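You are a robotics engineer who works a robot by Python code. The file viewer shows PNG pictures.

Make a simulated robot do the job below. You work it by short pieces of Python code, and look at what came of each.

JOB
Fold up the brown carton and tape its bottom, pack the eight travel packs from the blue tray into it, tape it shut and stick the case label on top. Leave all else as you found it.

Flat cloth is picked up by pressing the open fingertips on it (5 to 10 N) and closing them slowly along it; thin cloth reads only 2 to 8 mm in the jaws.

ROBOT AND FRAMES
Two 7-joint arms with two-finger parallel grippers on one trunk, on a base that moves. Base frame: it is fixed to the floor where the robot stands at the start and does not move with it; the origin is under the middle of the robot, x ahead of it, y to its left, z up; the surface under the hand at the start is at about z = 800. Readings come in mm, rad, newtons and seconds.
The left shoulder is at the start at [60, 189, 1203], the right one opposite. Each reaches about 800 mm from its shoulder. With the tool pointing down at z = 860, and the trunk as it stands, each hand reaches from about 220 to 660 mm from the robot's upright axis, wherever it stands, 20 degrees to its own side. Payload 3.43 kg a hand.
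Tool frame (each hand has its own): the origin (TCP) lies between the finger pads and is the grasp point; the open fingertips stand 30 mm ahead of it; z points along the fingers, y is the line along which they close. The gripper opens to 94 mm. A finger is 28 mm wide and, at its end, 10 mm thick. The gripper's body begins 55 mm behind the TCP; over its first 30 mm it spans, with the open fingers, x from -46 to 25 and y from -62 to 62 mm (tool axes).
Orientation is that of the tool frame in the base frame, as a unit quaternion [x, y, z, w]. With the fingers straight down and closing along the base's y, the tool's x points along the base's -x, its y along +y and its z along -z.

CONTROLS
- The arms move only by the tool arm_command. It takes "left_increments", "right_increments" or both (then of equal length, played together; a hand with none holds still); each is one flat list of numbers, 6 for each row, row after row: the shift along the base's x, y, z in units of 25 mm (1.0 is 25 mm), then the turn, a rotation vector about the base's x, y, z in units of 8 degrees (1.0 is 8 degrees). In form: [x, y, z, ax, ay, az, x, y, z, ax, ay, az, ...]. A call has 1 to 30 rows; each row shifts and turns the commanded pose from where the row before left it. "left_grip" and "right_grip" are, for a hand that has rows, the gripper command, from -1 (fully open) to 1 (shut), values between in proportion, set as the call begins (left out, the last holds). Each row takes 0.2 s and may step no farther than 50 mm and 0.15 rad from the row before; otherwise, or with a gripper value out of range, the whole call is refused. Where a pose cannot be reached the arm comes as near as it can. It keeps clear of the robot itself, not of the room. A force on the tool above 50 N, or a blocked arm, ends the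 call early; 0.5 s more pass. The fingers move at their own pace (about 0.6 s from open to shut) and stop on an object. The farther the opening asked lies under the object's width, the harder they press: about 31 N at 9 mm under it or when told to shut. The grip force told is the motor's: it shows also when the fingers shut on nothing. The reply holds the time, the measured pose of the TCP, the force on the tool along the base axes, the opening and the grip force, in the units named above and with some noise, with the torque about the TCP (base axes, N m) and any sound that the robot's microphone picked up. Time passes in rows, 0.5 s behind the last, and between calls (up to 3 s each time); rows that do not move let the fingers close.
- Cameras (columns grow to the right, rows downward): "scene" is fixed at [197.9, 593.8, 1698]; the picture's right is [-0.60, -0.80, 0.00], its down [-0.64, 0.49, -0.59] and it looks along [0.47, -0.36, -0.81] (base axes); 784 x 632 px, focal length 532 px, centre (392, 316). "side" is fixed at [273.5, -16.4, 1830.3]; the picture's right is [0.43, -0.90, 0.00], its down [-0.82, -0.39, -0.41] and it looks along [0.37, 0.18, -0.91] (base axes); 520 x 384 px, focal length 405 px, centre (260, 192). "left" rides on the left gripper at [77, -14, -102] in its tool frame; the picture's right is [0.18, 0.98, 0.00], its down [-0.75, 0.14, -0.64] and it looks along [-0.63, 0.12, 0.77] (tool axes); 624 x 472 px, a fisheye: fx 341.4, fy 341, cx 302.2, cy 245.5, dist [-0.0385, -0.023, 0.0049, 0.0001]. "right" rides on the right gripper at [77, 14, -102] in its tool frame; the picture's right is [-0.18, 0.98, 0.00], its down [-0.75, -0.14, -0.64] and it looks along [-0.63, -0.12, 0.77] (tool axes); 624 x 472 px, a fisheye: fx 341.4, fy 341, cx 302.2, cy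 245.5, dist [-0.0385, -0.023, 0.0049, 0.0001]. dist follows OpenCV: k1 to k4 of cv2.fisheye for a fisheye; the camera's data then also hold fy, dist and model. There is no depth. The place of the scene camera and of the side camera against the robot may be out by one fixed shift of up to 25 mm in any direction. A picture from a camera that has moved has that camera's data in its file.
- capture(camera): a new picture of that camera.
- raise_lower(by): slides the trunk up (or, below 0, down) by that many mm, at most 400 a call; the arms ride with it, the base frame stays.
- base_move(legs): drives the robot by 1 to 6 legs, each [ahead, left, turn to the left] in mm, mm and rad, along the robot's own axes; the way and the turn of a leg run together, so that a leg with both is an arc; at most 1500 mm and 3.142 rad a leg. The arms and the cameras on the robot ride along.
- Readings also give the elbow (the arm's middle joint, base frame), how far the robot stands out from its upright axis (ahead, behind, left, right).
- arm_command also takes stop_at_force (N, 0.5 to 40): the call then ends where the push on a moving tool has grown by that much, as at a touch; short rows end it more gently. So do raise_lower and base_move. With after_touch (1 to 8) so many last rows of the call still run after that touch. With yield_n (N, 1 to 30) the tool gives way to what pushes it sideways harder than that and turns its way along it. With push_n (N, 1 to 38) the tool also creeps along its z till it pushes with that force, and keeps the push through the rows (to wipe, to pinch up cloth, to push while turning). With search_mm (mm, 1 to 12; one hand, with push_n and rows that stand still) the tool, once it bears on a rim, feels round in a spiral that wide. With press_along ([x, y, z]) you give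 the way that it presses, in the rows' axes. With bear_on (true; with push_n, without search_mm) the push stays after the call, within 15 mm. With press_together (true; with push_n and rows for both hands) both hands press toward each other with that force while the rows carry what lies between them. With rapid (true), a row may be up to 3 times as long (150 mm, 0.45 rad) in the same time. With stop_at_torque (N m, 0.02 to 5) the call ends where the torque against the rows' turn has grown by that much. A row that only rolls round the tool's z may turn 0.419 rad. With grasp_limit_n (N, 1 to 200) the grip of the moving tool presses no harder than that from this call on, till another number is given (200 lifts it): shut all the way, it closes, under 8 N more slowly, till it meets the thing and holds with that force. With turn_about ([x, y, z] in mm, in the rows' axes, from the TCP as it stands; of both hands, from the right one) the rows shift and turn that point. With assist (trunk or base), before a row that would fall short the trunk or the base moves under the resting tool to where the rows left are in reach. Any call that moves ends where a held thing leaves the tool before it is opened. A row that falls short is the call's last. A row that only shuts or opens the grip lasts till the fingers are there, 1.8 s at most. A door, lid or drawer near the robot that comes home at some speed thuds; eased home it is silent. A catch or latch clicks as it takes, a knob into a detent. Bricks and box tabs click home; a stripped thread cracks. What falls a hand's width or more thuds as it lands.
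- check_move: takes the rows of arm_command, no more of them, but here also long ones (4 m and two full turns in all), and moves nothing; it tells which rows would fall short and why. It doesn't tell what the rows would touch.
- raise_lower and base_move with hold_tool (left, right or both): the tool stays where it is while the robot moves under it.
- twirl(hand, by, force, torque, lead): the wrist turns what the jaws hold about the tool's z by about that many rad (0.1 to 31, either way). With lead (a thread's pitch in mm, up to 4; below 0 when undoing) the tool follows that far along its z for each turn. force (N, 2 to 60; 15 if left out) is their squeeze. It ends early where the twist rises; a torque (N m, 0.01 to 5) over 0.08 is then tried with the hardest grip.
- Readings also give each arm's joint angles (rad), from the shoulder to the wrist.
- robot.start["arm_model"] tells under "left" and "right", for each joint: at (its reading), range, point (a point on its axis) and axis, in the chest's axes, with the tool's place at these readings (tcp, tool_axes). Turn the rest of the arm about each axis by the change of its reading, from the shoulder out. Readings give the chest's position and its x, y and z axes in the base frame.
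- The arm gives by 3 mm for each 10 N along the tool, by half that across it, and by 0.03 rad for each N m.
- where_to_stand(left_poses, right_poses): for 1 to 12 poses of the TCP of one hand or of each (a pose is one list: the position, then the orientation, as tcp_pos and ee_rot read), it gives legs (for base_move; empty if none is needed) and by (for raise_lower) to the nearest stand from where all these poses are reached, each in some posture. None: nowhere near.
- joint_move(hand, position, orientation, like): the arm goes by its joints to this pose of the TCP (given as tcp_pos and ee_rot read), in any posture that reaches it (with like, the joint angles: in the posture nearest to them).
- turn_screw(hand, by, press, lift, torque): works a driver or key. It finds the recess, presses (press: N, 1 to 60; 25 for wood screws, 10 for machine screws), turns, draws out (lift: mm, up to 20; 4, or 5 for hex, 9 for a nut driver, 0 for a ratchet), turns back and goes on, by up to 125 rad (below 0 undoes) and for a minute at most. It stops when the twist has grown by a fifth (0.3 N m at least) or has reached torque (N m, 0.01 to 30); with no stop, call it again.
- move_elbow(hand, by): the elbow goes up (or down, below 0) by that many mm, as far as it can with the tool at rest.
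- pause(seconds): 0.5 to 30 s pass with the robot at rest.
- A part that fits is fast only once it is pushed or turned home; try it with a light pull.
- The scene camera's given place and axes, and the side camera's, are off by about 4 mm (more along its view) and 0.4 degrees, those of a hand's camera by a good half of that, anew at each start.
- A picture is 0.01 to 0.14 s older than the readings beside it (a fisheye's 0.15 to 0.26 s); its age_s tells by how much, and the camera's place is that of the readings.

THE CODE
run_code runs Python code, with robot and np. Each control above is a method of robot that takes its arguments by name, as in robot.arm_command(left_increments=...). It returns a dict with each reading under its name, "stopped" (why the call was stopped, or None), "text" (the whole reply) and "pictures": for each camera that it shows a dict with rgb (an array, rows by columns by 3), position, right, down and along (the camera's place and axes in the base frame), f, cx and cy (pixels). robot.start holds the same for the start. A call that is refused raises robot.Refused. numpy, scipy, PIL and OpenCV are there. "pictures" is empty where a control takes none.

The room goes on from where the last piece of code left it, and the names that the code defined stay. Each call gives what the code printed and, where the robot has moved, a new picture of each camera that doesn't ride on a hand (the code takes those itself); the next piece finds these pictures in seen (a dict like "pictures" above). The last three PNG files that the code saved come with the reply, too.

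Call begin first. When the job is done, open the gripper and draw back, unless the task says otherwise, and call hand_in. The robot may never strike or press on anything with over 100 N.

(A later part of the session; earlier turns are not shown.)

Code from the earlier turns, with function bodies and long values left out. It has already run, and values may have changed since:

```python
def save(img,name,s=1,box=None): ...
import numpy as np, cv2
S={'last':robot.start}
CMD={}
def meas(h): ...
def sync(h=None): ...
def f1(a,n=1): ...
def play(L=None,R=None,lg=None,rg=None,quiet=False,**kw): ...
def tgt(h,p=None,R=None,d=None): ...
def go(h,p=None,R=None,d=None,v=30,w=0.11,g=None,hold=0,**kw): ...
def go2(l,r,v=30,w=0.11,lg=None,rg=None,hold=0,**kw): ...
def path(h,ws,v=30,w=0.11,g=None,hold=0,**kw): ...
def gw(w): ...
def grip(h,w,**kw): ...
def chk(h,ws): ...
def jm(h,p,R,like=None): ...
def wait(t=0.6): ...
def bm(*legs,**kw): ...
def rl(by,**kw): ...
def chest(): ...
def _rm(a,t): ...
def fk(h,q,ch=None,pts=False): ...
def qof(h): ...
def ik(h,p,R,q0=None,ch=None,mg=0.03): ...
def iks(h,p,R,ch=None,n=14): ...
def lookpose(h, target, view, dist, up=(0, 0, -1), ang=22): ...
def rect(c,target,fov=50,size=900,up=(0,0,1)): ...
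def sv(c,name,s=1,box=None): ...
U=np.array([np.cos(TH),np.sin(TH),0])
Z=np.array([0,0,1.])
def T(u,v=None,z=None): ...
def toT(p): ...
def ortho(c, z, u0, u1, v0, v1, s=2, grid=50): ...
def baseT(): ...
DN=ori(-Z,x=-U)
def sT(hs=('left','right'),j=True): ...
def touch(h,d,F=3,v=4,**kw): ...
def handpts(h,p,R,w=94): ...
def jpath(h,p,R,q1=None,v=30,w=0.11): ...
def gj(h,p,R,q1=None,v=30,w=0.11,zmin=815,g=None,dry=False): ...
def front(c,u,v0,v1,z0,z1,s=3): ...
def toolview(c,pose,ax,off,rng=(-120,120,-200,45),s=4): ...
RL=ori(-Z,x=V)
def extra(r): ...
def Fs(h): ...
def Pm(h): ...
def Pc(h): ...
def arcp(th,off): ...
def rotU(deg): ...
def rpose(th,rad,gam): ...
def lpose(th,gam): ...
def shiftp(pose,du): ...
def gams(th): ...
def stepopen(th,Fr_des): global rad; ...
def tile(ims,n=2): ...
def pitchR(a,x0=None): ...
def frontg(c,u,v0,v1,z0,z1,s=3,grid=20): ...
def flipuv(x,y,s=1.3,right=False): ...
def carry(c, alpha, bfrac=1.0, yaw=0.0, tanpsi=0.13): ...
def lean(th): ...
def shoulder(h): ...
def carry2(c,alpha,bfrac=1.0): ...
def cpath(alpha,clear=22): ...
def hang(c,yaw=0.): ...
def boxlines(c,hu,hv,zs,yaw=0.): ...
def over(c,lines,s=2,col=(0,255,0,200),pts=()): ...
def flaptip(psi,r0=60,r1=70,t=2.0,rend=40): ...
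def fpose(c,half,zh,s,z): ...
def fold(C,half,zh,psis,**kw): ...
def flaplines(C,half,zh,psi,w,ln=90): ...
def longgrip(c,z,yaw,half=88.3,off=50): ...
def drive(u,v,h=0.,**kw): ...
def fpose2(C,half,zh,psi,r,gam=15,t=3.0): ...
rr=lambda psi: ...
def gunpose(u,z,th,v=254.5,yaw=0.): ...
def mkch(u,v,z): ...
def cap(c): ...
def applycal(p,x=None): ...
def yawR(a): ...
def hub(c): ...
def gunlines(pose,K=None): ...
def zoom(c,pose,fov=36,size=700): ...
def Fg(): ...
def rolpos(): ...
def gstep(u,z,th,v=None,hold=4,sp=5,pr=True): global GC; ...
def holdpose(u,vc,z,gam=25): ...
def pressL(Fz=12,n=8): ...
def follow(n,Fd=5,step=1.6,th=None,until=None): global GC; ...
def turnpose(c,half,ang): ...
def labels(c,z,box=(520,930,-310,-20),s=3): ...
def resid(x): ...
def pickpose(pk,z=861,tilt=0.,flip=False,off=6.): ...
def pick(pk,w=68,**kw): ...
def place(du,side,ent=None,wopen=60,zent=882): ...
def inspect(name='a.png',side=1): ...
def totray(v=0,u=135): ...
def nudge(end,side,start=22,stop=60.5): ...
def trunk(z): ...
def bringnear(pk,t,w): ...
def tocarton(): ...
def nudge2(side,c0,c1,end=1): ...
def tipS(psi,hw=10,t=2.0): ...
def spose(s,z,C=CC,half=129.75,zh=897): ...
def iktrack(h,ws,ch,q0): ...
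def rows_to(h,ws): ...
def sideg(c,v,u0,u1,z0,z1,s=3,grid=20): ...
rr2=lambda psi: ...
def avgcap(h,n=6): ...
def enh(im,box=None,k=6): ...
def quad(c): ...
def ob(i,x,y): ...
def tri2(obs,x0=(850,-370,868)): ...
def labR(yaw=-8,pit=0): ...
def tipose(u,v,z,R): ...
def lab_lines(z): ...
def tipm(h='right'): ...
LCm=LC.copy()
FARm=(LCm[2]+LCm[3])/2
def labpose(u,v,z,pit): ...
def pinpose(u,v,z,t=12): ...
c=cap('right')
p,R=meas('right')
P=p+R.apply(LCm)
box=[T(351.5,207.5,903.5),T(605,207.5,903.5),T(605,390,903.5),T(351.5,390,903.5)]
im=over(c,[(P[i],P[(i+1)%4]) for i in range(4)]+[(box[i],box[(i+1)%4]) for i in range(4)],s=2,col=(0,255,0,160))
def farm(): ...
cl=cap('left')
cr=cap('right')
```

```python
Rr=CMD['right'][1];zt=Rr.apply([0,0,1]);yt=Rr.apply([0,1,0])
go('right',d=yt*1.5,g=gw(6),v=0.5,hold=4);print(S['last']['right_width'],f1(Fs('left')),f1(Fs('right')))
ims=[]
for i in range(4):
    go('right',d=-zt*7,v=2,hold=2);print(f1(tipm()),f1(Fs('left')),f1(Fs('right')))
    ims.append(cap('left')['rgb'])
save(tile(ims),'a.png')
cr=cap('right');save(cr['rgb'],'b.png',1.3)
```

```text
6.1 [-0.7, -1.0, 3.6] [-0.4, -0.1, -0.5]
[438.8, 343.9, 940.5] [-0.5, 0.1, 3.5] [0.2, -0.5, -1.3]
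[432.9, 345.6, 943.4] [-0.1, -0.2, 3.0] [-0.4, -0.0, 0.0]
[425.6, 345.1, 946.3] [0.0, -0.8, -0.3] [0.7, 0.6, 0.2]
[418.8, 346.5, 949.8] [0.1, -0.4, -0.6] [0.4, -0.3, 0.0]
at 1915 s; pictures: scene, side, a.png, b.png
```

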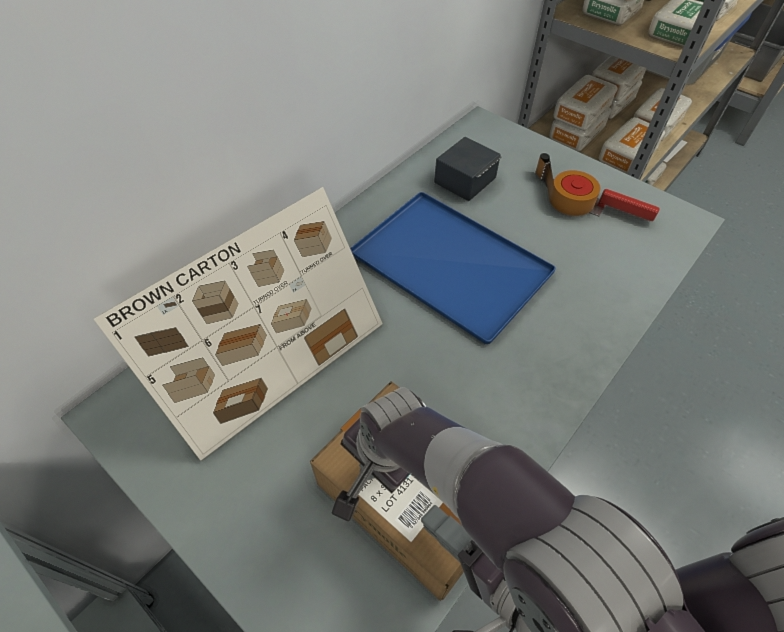

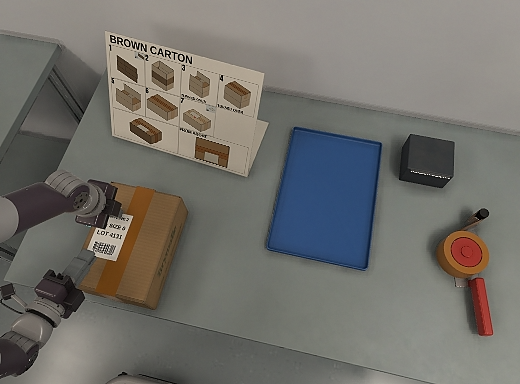

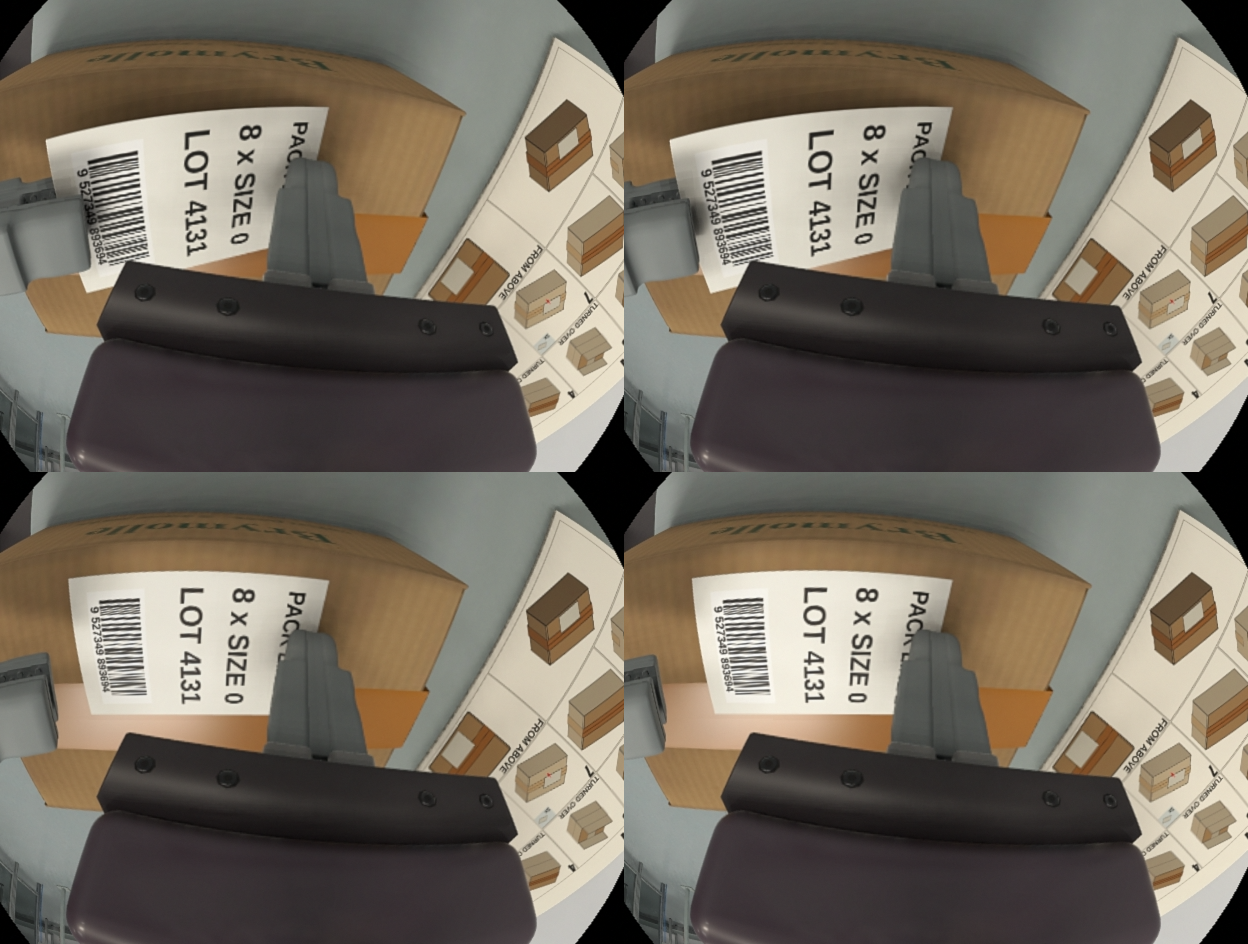

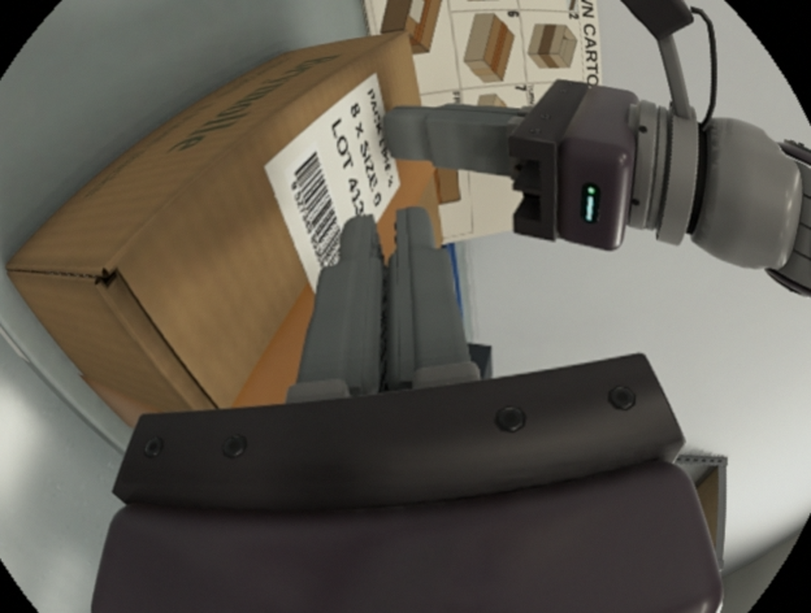

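```python
go('right',d=-zt*40+Z*25,v=10);go('right',T(360,120,1010),v=20)
go('left',d=Z*15,v=5)
def presspt(u,v,F=13,t=3,hold=8):
    go('left',*pinpose(u,v+2,918,t),v=10,w=0.05,hold=1)
    go('left',*pinpose(u,v+2,907,t),v=4,hold=2)
    z=905.5
    for i in range(9):
        go('left',*pinpose(u,v+2,z,t),v=2,hold=3)
        f=Fs('left')[2]
        if f>F-1.5: break
        z-=np.clip((F-f)*0.25,0.6,1.8)
    go('left',hold=hold,d=Z*0);print('press',f1(tipm('left')),f1(Fs('left')))
    go('left',d=Z*14,v=4)
presspt(480,342,15,hold=12)
cl=cap('left');save(cl['rgb'],'a.png',1.4)
```

```text
press [479.9, 342.6, 905.3] [-2.6, -1.0, 14.6]
at 1934 s; pictures: scene, side, a.png
```

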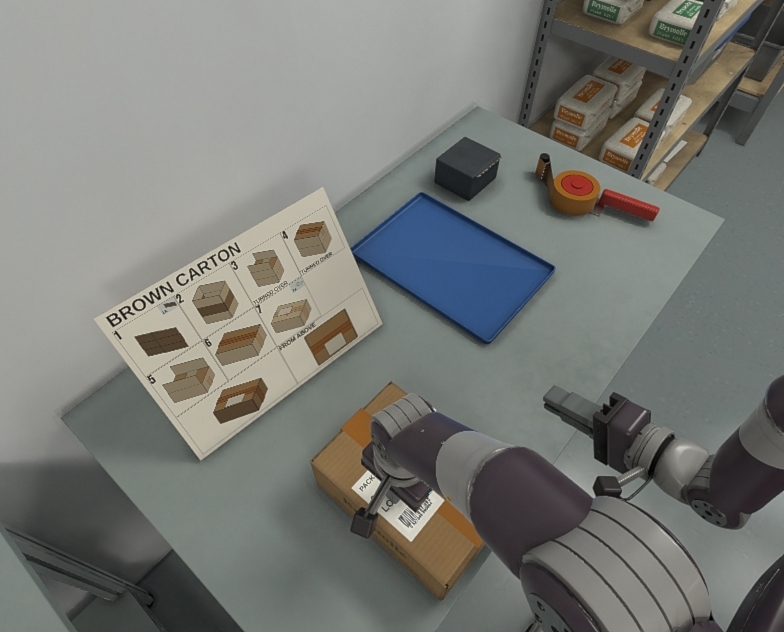

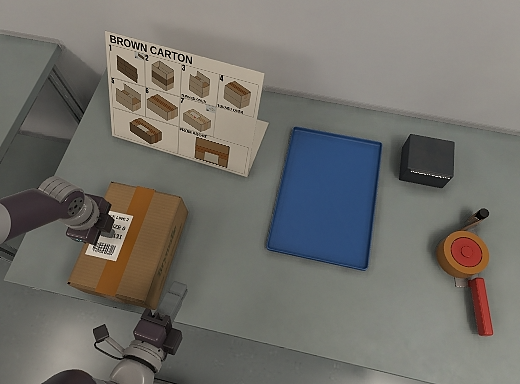

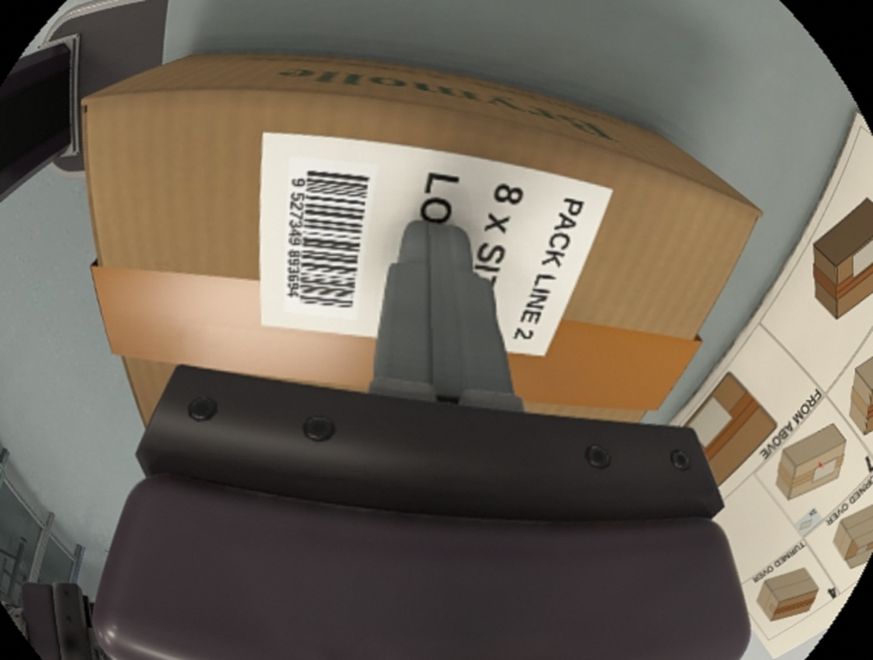

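```python
for u,v,t in[(502,342,5),(524,342,8),(524,364,8),(524,320,8),(480,320,3),(480,364,3),(458,342,2),(436,364,2),(436,342,2),(436,320,2)]:
    presspt(u,v,12,t,hold=5)
go('left',*pinpose(480,380,990,3),v=15,hold=3)
cl=cap('left');save(cl['rgb'],'a.png',1.4);LABa=cl
save(ortho(cl,904,335,625,195,405,3,20),'b.png')
```

```text
press [501.0, 342.1, 905.8] [-2.4, 3.9, 10.7]
press [524.5, 341.6, 905.1] [-1.4, 1.6, 11.6]
press [524.5, 364.9, 906.5] [-1.4, -0.5, 10.8]
press [523.6, 320.9, 905.4] [-2.9, 0.5, 10.1]
press [481.3, 319.5, 904.3] [-0.3, 0.6, 12.4]
press [480.6, 364.3, 904.4] [-1.5, 0.8, 11.2]
press [458.5, 342.0, 904.7] [-1.6, 1.4, 10.0]
press [437.5, 364.4, 904.9] [-3.0, 0.0, 12.6]
press [436.2, 341.8, 904.1] [-1.9, 3.1, 10.4]
press [436.1, 320.1, 904.1] [-3.3, -0.9, 10.1]
at 2025 s; pictures: scene, side, a.png, b.png
```

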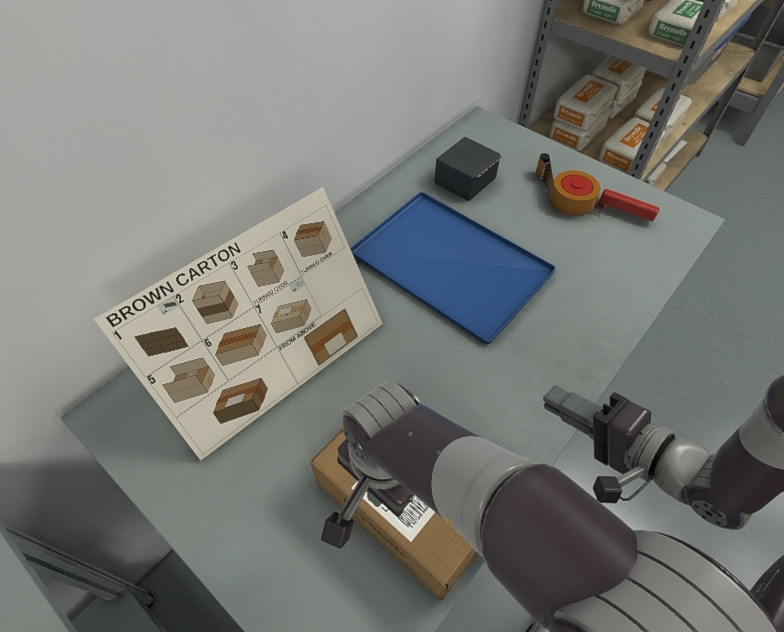

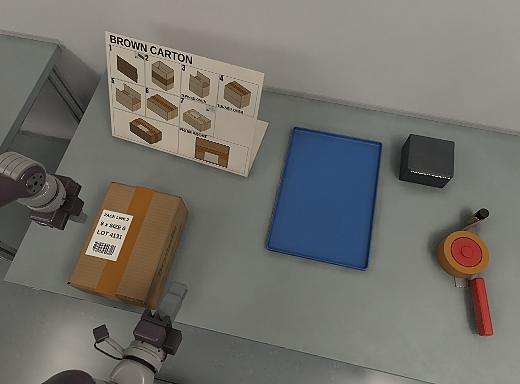

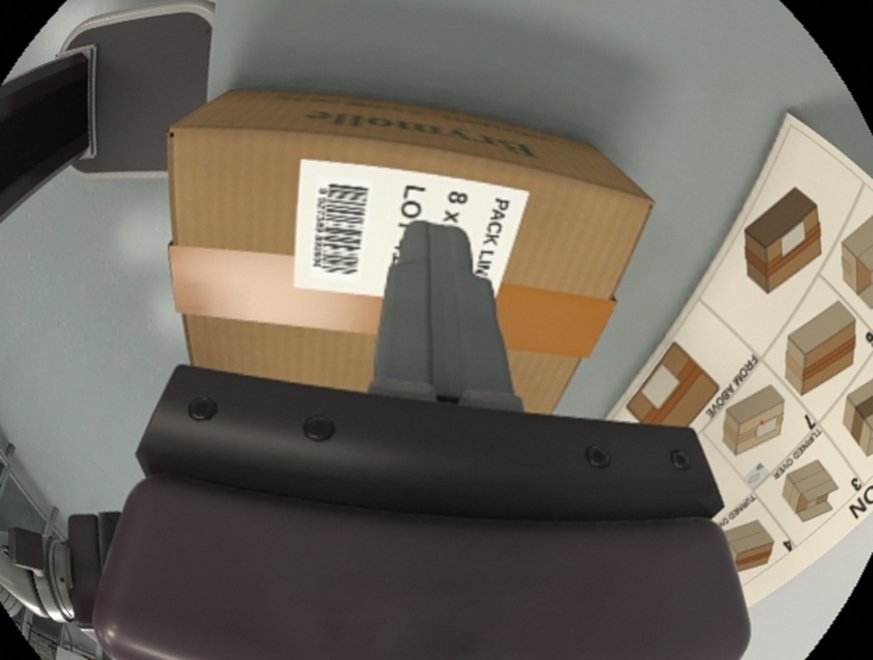

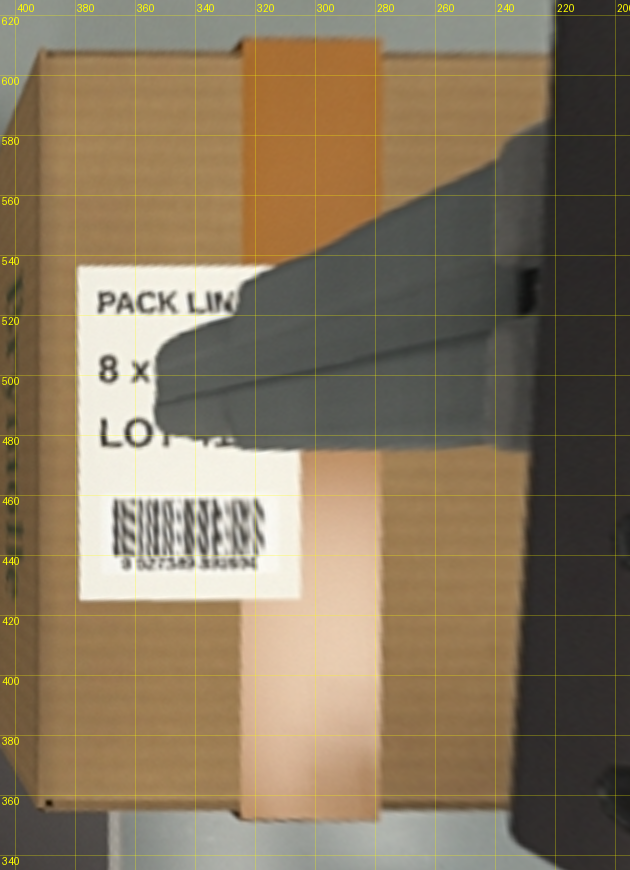

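```python
go('left',*pinpose(470,344,918,3),v=12,hold=1)
for z in(908,906.5,905.5,904.7,904,903.3,902.6):
    go('left',*pinpose(470,344,z,3),v=2.5,hold=4);f=Fs('left')
    if f[2]>2.2: break
print(z,f1(f))
for i in range(5):
    go('left',d=U*3,v=1.5,hold=3);print(f1(tipm('left')),f1(Fs('left')))
    if abs(Fs('left')[0])>5: break
go('left',d=Z*14,v=4)
go('left',*pinpose(480,380,990,3),v=15,hold=4)
cl=cap('left');save(np.hstack([ortho(LABa,904,335,625,195,405,3,20),ortho(cl,904,335,625,195,405,3,20)]),'b.png')
```

```text
904.7 [1.4, 0.2, 4.3]
[471.7, 341.4, 904.8] [-5.2, 1.3, 5.2]
at 2036 s; pictures: scene, side, b.png
```

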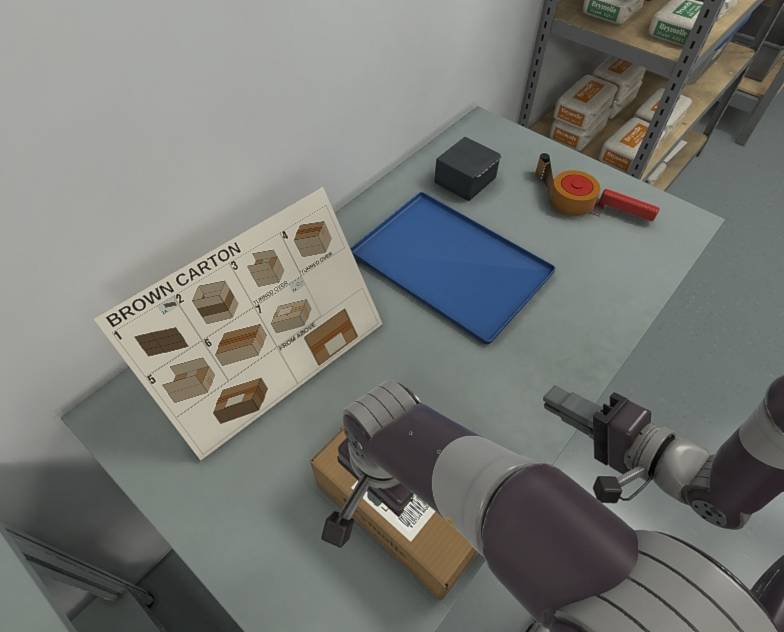

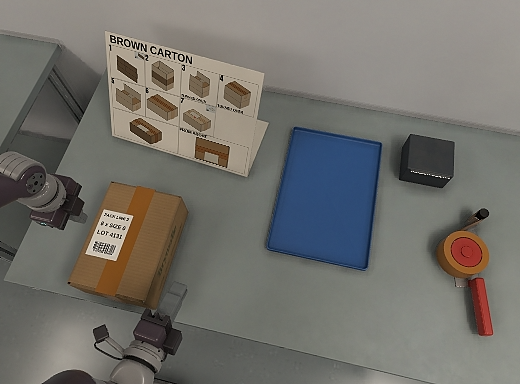

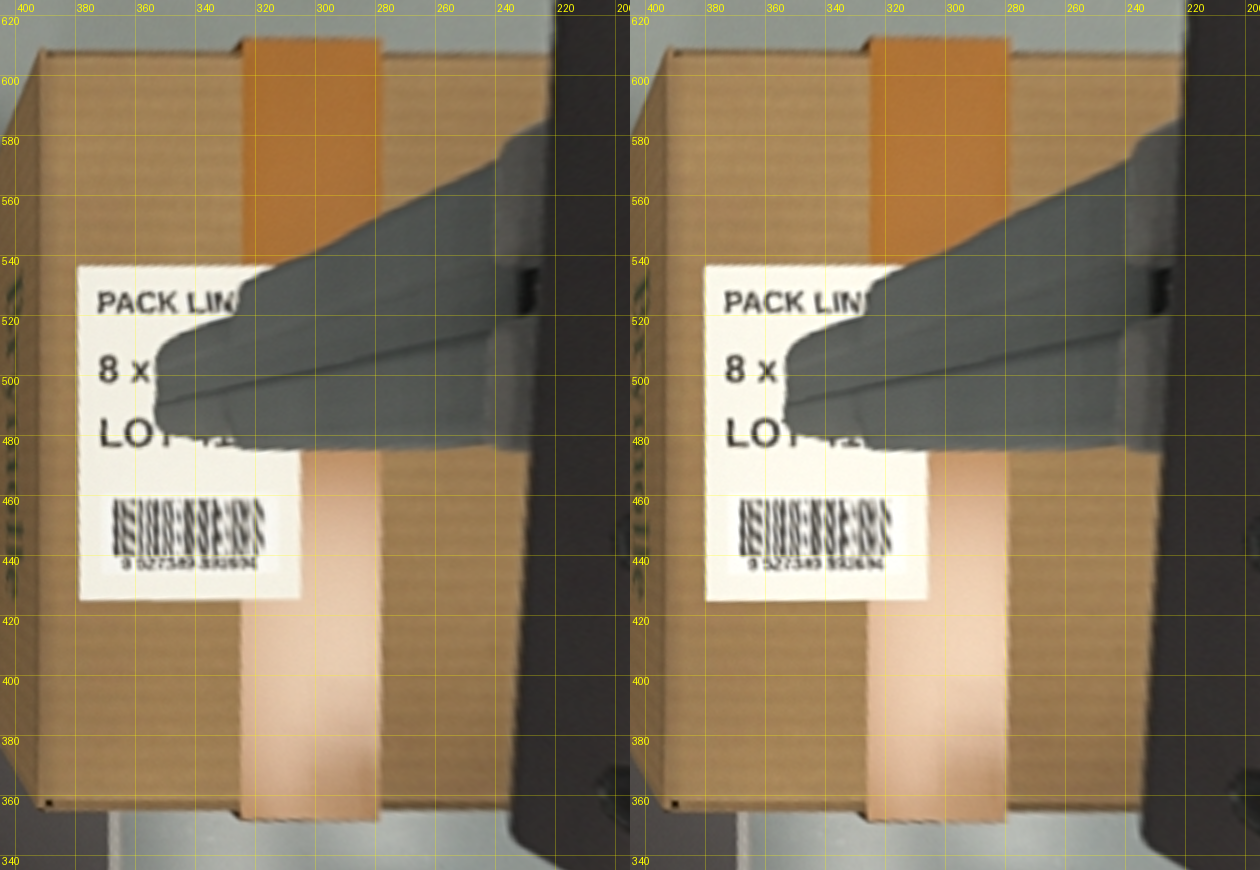

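```python
go('left',T(400,480,1070),RL,v=20,g=-1);go('left',T(280,520,1100),DN)
go('right',T(330,90,1090),v=20,g=-1,hold=4)
drive(-200,100)
wait(3);sT()
a=cap('scene');b=cap('side');s0=robot.start['pictures']
save(np.hstack([s0['scene']['rgb'],a['rgb']]),'a.png')
save(np.hstack([s0['side']['rgb'],b['rgb']]),'b.png',1.6)
```

```text
baseT [-197.087, 100.622, -0.002]
L uvz [147.9, 340.0, 1098.8] err [-0.0, -0.1, 0.0] 0.1deg F [0.2, -0.0, 0.2] T [0.01, -0.01, -0.03] w 94.3 g 0.0 q [0.17, -0.16, 0.58, 1.92, 0.00, 0.79, -0.17]
R uvz [196.8, -88.8, 1091.3] err [-0.1, -0.1, 0.0] 0.0deg F [-0.5, -0.8, 0.5] T [0.01, -0.01, 0.02] w 93.6 g 0.0 q [-0.12, -0.18, 0.94, 2.37, 0.22, -1.20, 1.53]
at 2049 s; pictures: scene, side, a.png, b.png
```

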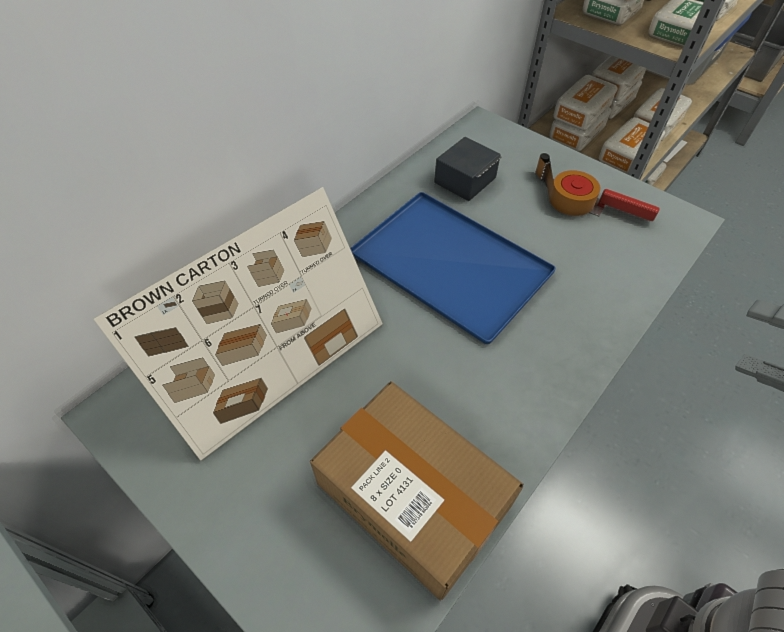

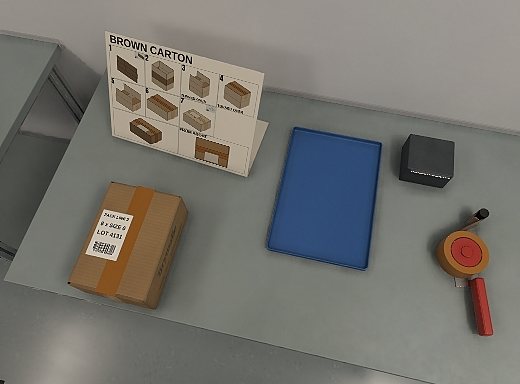

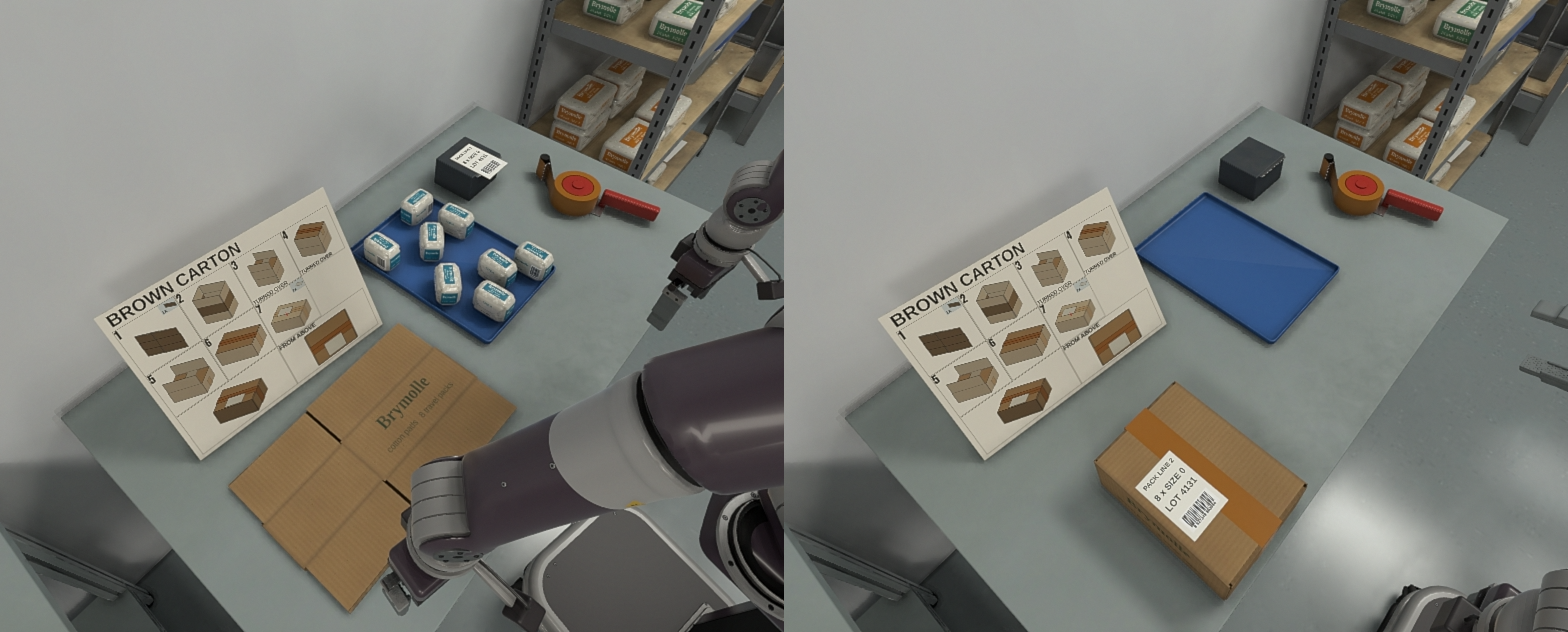

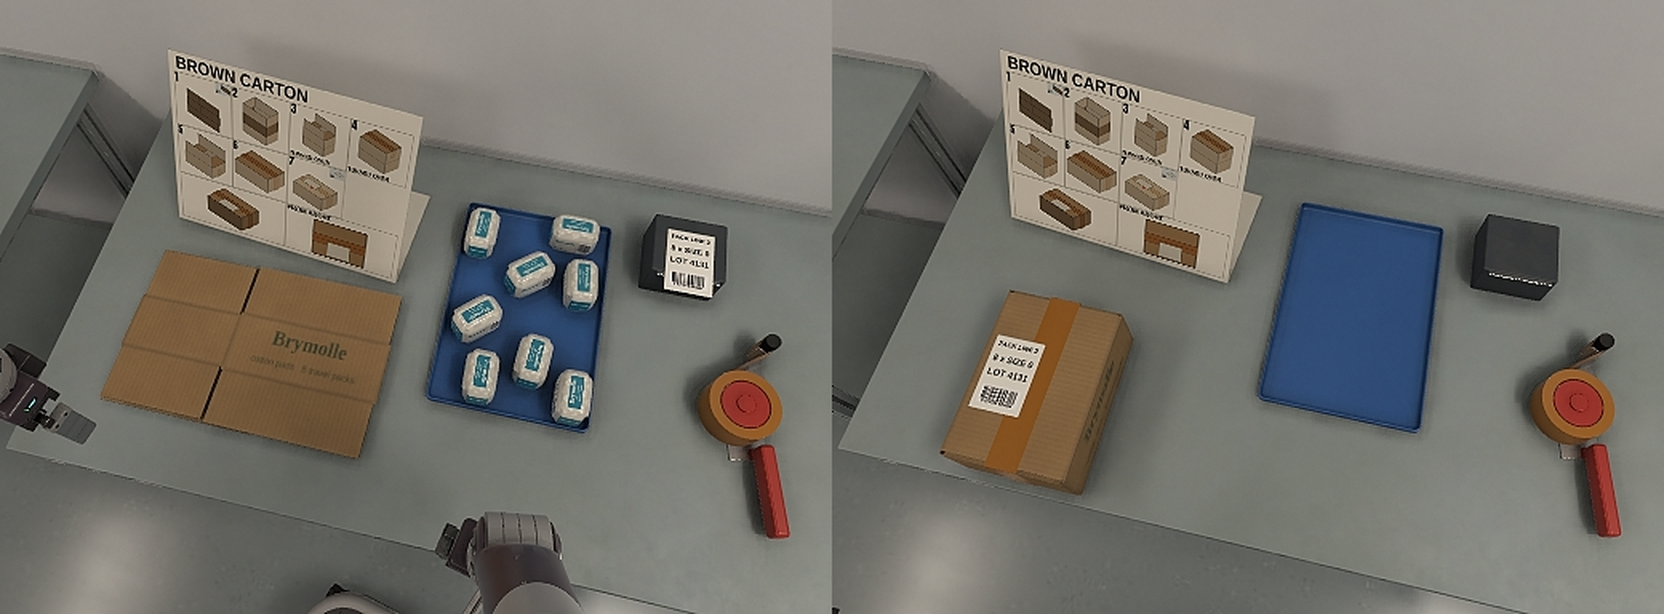

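Request:
hand_in()

```text
Handed in.
```

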